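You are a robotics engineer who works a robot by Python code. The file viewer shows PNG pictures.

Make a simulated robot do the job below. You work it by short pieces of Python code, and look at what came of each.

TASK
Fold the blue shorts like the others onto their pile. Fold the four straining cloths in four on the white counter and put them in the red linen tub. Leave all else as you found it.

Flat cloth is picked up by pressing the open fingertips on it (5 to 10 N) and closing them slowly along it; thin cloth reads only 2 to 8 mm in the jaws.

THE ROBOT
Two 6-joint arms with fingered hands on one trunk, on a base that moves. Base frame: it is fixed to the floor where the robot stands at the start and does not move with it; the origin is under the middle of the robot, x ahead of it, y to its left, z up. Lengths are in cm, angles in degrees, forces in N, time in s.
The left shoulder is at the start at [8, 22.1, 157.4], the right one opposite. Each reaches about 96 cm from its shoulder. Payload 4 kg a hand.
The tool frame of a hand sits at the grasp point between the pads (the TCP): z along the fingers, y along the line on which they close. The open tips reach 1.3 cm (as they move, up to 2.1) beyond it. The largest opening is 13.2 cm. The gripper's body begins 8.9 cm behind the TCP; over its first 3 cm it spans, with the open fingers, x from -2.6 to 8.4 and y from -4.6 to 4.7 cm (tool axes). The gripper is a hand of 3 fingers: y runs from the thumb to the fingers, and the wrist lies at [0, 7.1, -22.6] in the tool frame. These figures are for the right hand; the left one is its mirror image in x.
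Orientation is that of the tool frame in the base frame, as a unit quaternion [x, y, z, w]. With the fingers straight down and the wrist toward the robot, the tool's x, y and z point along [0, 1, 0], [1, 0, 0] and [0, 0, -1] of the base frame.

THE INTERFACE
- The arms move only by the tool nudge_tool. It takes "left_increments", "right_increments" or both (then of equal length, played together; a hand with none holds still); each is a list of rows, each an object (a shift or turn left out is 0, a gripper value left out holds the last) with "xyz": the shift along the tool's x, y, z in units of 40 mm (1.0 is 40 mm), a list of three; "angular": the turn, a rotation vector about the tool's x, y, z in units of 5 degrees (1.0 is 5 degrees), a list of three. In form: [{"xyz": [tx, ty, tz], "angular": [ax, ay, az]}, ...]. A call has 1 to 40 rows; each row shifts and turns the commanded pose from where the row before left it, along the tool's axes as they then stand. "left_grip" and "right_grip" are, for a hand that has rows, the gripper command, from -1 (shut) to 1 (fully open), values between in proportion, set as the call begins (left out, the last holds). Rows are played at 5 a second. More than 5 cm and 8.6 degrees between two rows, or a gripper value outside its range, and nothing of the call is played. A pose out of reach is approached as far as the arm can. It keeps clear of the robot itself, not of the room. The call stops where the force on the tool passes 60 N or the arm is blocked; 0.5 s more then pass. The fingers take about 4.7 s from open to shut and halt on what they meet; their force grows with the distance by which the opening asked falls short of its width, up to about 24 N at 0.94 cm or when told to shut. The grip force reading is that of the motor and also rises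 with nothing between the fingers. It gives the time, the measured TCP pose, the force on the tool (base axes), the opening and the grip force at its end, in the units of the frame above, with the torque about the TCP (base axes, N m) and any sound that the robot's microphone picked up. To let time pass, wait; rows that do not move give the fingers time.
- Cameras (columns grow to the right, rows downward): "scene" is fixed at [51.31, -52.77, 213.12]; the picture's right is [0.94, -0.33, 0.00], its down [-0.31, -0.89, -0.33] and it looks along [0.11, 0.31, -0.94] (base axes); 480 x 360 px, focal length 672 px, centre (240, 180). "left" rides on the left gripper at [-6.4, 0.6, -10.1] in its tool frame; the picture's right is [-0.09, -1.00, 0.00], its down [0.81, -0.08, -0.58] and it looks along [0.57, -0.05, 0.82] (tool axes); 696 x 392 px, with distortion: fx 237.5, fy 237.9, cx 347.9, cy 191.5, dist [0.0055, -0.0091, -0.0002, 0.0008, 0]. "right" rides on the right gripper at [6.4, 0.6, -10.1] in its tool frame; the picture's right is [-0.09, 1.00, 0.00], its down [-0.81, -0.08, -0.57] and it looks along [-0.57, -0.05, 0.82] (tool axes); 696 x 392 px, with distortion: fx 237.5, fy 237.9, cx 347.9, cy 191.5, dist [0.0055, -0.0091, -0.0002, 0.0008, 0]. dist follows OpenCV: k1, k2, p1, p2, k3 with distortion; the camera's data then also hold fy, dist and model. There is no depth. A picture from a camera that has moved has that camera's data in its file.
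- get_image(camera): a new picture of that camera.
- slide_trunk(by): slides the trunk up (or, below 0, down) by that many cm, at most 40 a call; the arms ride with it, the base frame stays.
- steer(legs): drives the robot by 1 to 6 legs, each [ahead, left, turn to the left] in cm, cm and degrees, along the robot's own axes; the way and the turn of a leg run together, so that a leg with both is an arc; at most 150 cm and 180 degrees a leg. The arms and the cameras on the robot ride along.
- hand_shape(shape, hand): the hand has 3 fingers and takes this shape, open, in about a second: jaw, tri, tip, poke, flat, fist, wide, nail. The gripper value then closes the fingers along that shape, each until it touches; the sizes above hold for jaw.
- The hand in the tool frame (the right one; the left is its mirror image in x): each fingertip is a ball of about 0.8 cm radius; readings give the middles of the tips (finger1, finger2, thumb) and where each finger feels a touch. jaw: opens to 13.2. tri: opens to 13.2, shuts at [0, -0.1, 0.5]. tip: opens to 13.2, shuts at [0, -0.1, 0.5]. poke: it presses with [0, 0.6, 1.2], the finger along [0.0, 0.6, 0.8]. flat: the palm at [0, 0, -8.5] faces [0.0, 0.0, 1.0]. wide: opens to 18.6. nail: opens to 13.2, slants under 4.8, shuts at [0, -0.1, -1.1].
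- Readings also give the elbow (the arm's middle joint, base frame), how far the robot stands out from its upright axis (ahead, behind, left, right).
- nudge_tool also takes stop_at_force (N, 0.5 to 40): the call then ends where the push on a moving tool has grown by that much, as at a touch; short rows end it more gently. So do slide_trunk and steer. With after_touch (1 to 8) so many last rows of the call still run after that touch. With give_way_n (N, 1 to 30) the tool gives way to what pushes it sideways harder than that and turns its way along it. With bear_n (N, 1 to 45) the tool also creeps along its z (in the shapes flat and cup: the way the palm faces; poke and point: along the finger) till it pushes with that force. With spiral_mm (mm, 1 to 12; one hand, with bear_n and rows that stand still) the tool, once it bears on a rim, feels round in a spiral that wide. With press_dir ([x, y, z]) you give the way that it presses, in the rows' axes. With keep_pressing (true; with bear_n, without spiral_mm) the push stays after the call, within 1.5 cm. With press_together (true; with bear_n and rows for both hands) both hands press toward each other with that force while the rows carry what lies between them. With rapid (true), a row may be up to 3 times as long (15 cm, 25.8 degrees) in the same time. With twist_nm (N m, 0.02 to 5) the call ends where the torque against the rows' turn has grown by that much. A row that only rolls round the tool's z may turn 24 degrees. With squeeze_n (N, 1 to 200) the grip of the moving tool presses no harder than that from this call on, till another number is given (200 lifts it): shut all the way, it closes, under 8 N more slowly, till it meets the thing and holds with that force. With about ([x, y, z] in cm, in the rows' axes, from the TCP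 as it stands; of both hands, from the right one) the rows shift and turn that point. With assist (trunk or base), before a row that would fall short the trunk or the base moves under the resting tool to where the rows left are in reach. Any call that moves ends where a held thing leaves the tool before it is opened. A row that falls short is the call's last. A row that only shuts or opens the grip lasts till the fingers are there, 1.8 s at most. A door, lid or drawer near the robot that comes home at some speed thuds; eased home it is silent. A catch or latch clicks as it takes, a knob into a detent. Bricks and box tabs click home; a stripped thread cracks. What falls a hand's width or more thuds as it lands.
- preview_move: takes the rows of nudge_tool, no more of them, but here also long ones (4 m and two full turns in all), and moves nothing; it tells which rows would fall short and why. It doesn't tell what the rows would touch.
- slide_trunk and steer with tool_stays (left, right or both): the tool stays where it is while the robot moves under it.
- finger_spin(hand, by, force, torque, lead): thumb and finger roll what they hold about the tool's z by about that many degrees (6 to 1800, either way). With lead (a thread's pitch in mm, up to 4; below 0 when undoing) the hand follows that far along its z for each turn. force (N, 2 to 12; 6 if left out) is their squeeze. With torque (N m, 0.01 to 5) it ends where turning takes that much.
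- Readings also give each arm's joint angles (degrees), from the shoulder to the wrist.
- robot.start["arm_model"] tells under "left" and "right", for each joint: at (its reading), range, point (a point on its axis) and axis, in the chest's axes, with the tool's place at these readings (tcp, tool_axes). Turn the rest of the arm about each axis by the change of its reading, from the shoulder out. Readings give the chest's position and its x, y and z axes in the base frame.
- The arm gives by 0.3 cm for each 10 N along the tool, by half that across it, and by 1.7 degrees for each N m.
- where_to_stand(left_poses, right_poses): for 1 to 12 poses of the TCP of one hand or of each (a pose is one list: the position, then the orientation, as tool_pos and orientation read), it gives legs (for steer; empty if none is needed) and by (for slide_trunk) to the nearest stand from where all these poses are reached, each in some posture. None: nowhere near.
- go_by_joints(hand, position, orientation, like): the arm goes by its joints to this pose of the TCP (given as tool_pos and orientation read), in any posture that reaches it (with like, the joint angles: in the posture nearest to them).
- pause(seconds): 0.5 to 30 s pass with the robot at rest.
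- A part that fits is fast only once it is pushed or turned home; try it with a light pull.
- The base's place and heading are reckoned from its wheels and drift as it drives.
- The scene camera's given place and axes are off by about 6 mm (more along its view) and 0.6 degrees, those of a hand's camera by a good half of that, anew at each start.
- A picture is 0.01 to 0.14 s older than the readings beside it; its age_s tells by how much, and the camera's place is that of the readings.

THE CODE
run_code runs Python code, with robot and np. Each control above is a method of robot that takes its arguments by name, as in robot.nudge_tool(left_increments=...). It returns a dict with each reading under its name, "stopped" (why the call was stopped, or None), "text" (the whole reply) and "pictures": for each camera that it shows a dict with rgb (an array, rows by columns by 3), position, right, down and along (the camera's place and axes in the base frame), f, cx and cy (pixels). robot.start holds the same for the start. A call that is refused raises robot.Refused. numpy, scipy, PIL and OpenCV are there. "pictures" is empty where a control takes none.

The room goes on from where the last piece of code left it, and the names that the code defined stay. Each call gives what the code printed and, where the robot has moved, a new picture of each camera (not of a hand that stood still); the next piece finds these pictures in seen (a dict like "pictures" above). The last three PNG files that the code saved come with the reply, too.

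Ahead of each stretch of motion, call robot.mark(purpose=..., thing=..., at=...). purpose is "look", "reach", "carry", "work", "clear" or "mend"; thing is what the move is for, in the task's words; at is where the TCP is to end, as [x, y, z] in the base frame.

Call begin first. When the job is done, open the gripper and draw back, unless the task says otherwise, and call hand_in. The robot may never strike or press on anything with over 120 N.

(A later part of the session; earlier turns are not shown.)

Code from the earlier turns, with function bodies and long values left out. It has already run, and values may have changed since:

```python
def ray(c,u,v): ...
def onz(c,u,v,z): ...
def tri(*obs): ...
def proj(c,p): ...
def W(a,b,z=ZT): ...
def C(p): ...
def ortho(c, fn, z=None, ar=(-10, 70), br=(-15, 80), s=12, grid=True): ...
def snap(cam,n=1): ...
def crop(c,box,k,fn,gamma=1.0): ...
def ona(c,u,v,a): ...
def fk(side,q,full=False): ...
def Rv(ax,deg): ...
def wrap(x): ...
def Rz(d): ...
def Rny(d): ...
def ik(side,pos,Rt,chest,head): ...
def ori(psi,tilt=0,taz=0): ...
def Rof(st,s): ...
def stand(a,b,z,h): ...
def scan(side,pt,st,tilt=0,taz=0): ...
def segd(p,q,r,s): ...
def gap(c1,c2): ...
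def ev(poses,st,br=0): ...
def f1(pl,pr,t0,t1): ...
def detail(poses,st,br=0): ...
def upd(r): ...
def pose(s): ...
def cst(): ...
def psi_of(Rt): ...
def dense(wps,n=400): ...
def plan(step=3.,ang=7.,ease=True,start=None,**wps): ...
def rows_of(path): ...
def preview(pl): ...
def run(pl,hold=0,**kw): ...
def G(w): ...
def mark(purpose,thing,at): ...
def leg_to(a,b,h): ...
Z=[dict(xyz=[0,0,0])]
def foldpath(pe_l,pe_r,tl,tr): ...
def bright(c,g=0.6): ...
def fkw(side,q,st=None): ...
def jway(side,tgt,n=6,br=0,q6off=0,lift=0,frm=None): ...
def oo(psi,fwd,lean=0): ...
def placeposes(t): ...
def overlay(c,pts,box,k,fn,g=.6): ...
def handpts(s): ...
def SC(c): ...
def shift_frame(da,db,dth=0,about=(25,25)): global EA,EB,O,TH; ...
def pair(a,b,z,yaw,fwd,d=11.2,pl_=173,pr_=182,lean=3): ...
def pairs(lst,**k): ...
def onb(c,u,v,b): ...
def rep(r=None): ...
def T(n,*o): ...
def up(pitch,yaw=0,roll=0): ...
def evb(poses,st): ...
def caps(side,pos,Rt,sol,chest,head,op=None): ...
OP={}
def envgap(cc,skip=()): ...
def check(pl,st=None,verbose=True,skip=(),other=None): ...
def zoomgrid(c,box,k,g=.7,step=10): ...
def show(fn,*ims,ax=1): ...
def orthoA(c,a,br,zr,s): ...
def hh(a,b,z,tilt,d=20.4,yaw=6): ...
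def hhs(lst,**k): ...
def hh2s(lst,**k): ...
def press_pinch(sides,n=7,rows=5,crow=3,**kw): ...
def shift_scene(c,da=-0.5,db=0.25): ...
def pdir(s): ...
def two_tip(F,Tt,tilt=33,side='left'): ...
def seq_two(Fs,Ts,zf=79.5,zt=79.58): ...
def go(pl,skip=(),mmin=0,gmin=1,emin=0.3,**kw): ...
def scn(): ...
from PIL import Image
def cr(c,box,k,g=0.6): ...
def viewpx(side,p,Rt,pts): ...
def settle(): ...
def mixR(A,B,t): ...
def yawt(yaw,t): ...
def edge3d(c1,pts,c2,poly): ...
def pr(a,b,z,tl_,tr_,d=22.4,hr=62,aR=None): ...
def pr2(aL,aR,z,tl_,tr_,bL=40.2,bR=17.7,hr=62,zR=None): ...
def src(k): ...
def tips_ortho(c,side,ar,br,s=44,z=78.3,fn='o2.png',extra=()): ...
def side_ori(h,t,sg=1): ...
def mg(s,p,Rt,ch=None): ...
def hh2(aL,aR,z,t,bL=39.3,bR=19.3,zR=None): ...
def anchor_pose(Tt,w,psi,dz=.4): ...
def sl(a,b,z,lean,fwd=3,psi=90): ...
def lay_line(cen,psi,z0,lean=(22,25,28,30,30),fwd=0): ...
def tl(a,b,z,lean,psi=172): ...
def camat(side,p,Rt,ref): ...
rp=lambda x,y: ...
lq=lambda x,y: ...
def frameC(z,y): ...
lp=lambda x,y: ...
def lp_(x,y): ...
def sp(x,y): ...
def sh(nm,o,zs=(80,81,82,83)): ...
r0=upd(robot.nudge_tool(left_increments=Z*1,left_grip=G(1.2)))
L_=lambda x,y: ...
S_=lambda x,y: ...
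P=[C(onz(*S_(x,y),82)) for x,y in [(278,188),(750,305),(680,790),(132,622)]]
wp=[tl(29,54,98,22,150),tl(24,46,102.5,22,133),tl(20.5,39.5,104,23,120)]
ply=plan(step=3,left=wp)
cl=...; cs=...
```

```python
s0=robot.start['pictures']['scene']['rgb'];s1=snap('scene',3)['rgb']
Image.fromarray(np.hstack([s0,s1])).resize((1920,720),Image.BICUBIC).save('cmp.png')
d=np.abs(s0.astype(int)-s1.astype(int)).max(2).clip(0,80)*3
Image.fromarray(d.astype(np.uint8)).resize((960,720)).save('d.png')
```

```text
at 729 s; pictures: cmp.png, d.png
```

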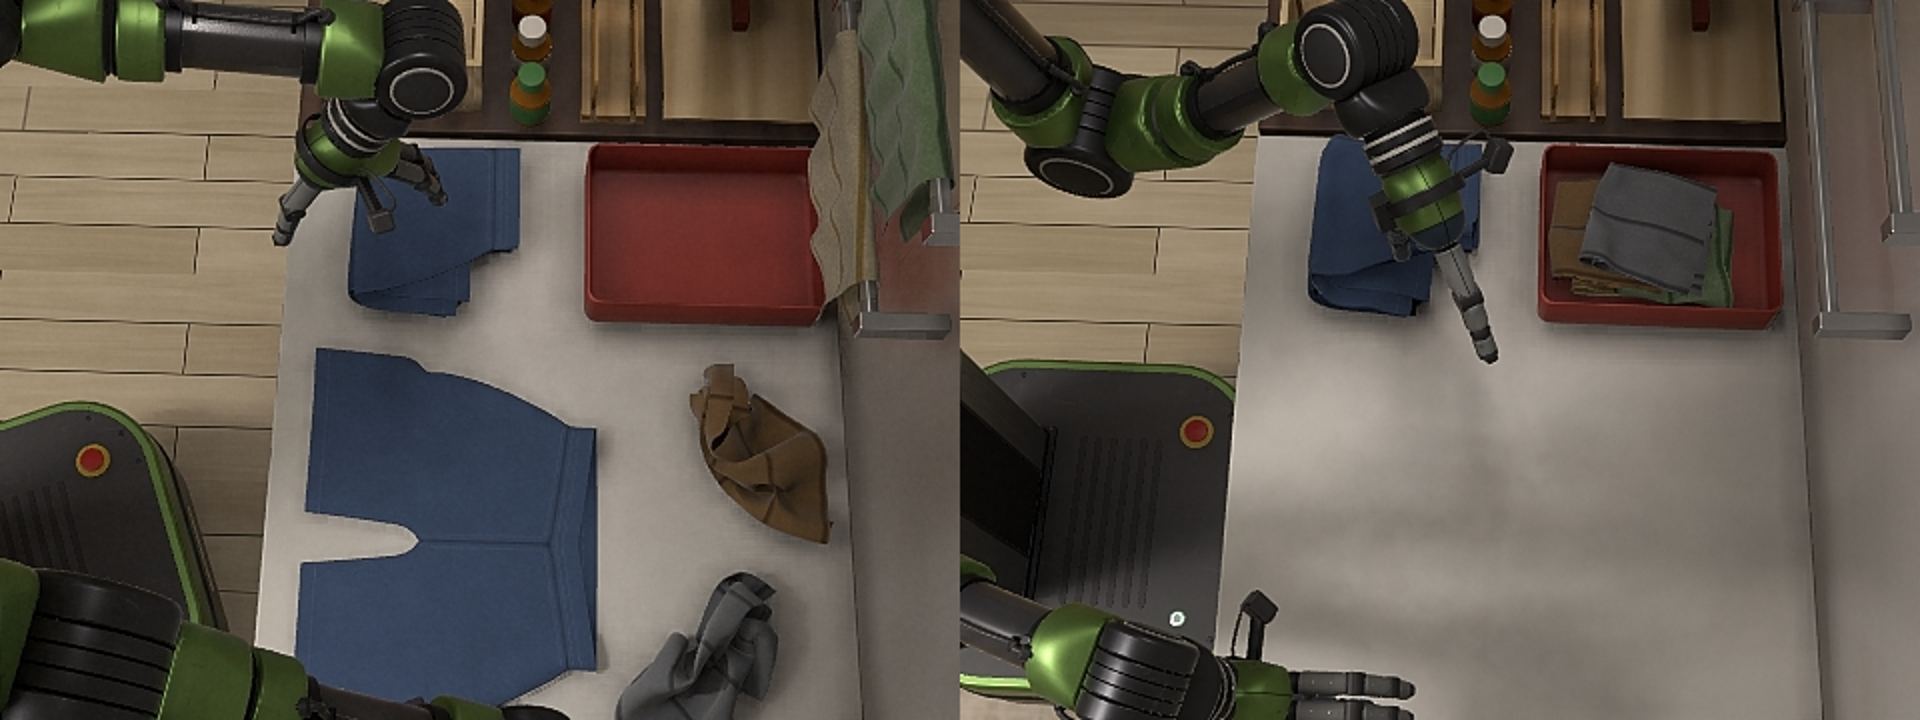

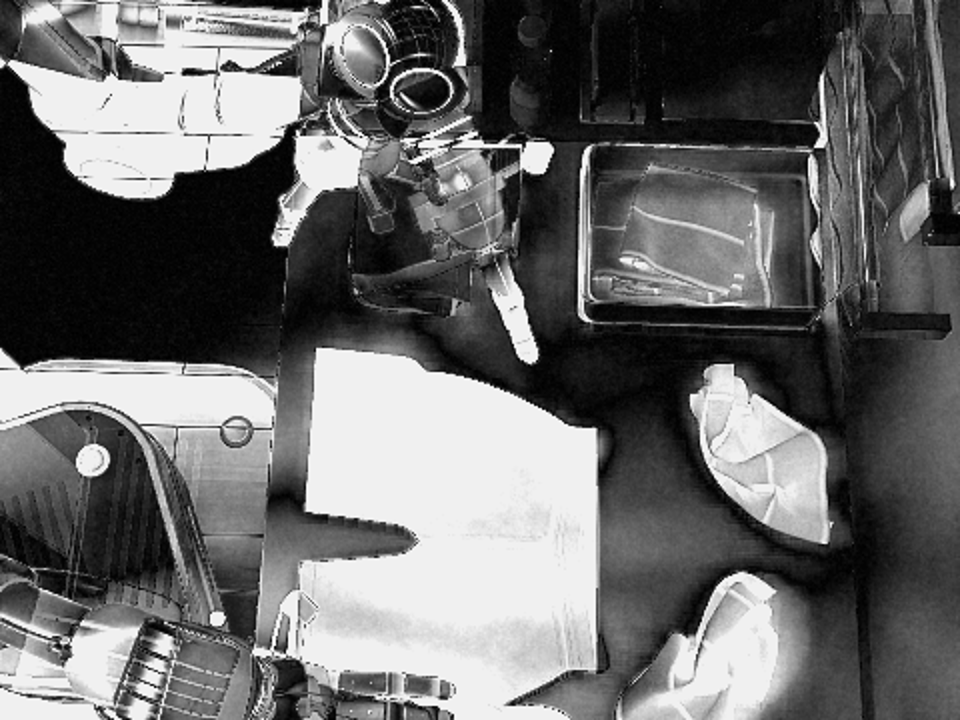

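Request:
hand_in()

```text
Handed in.
```

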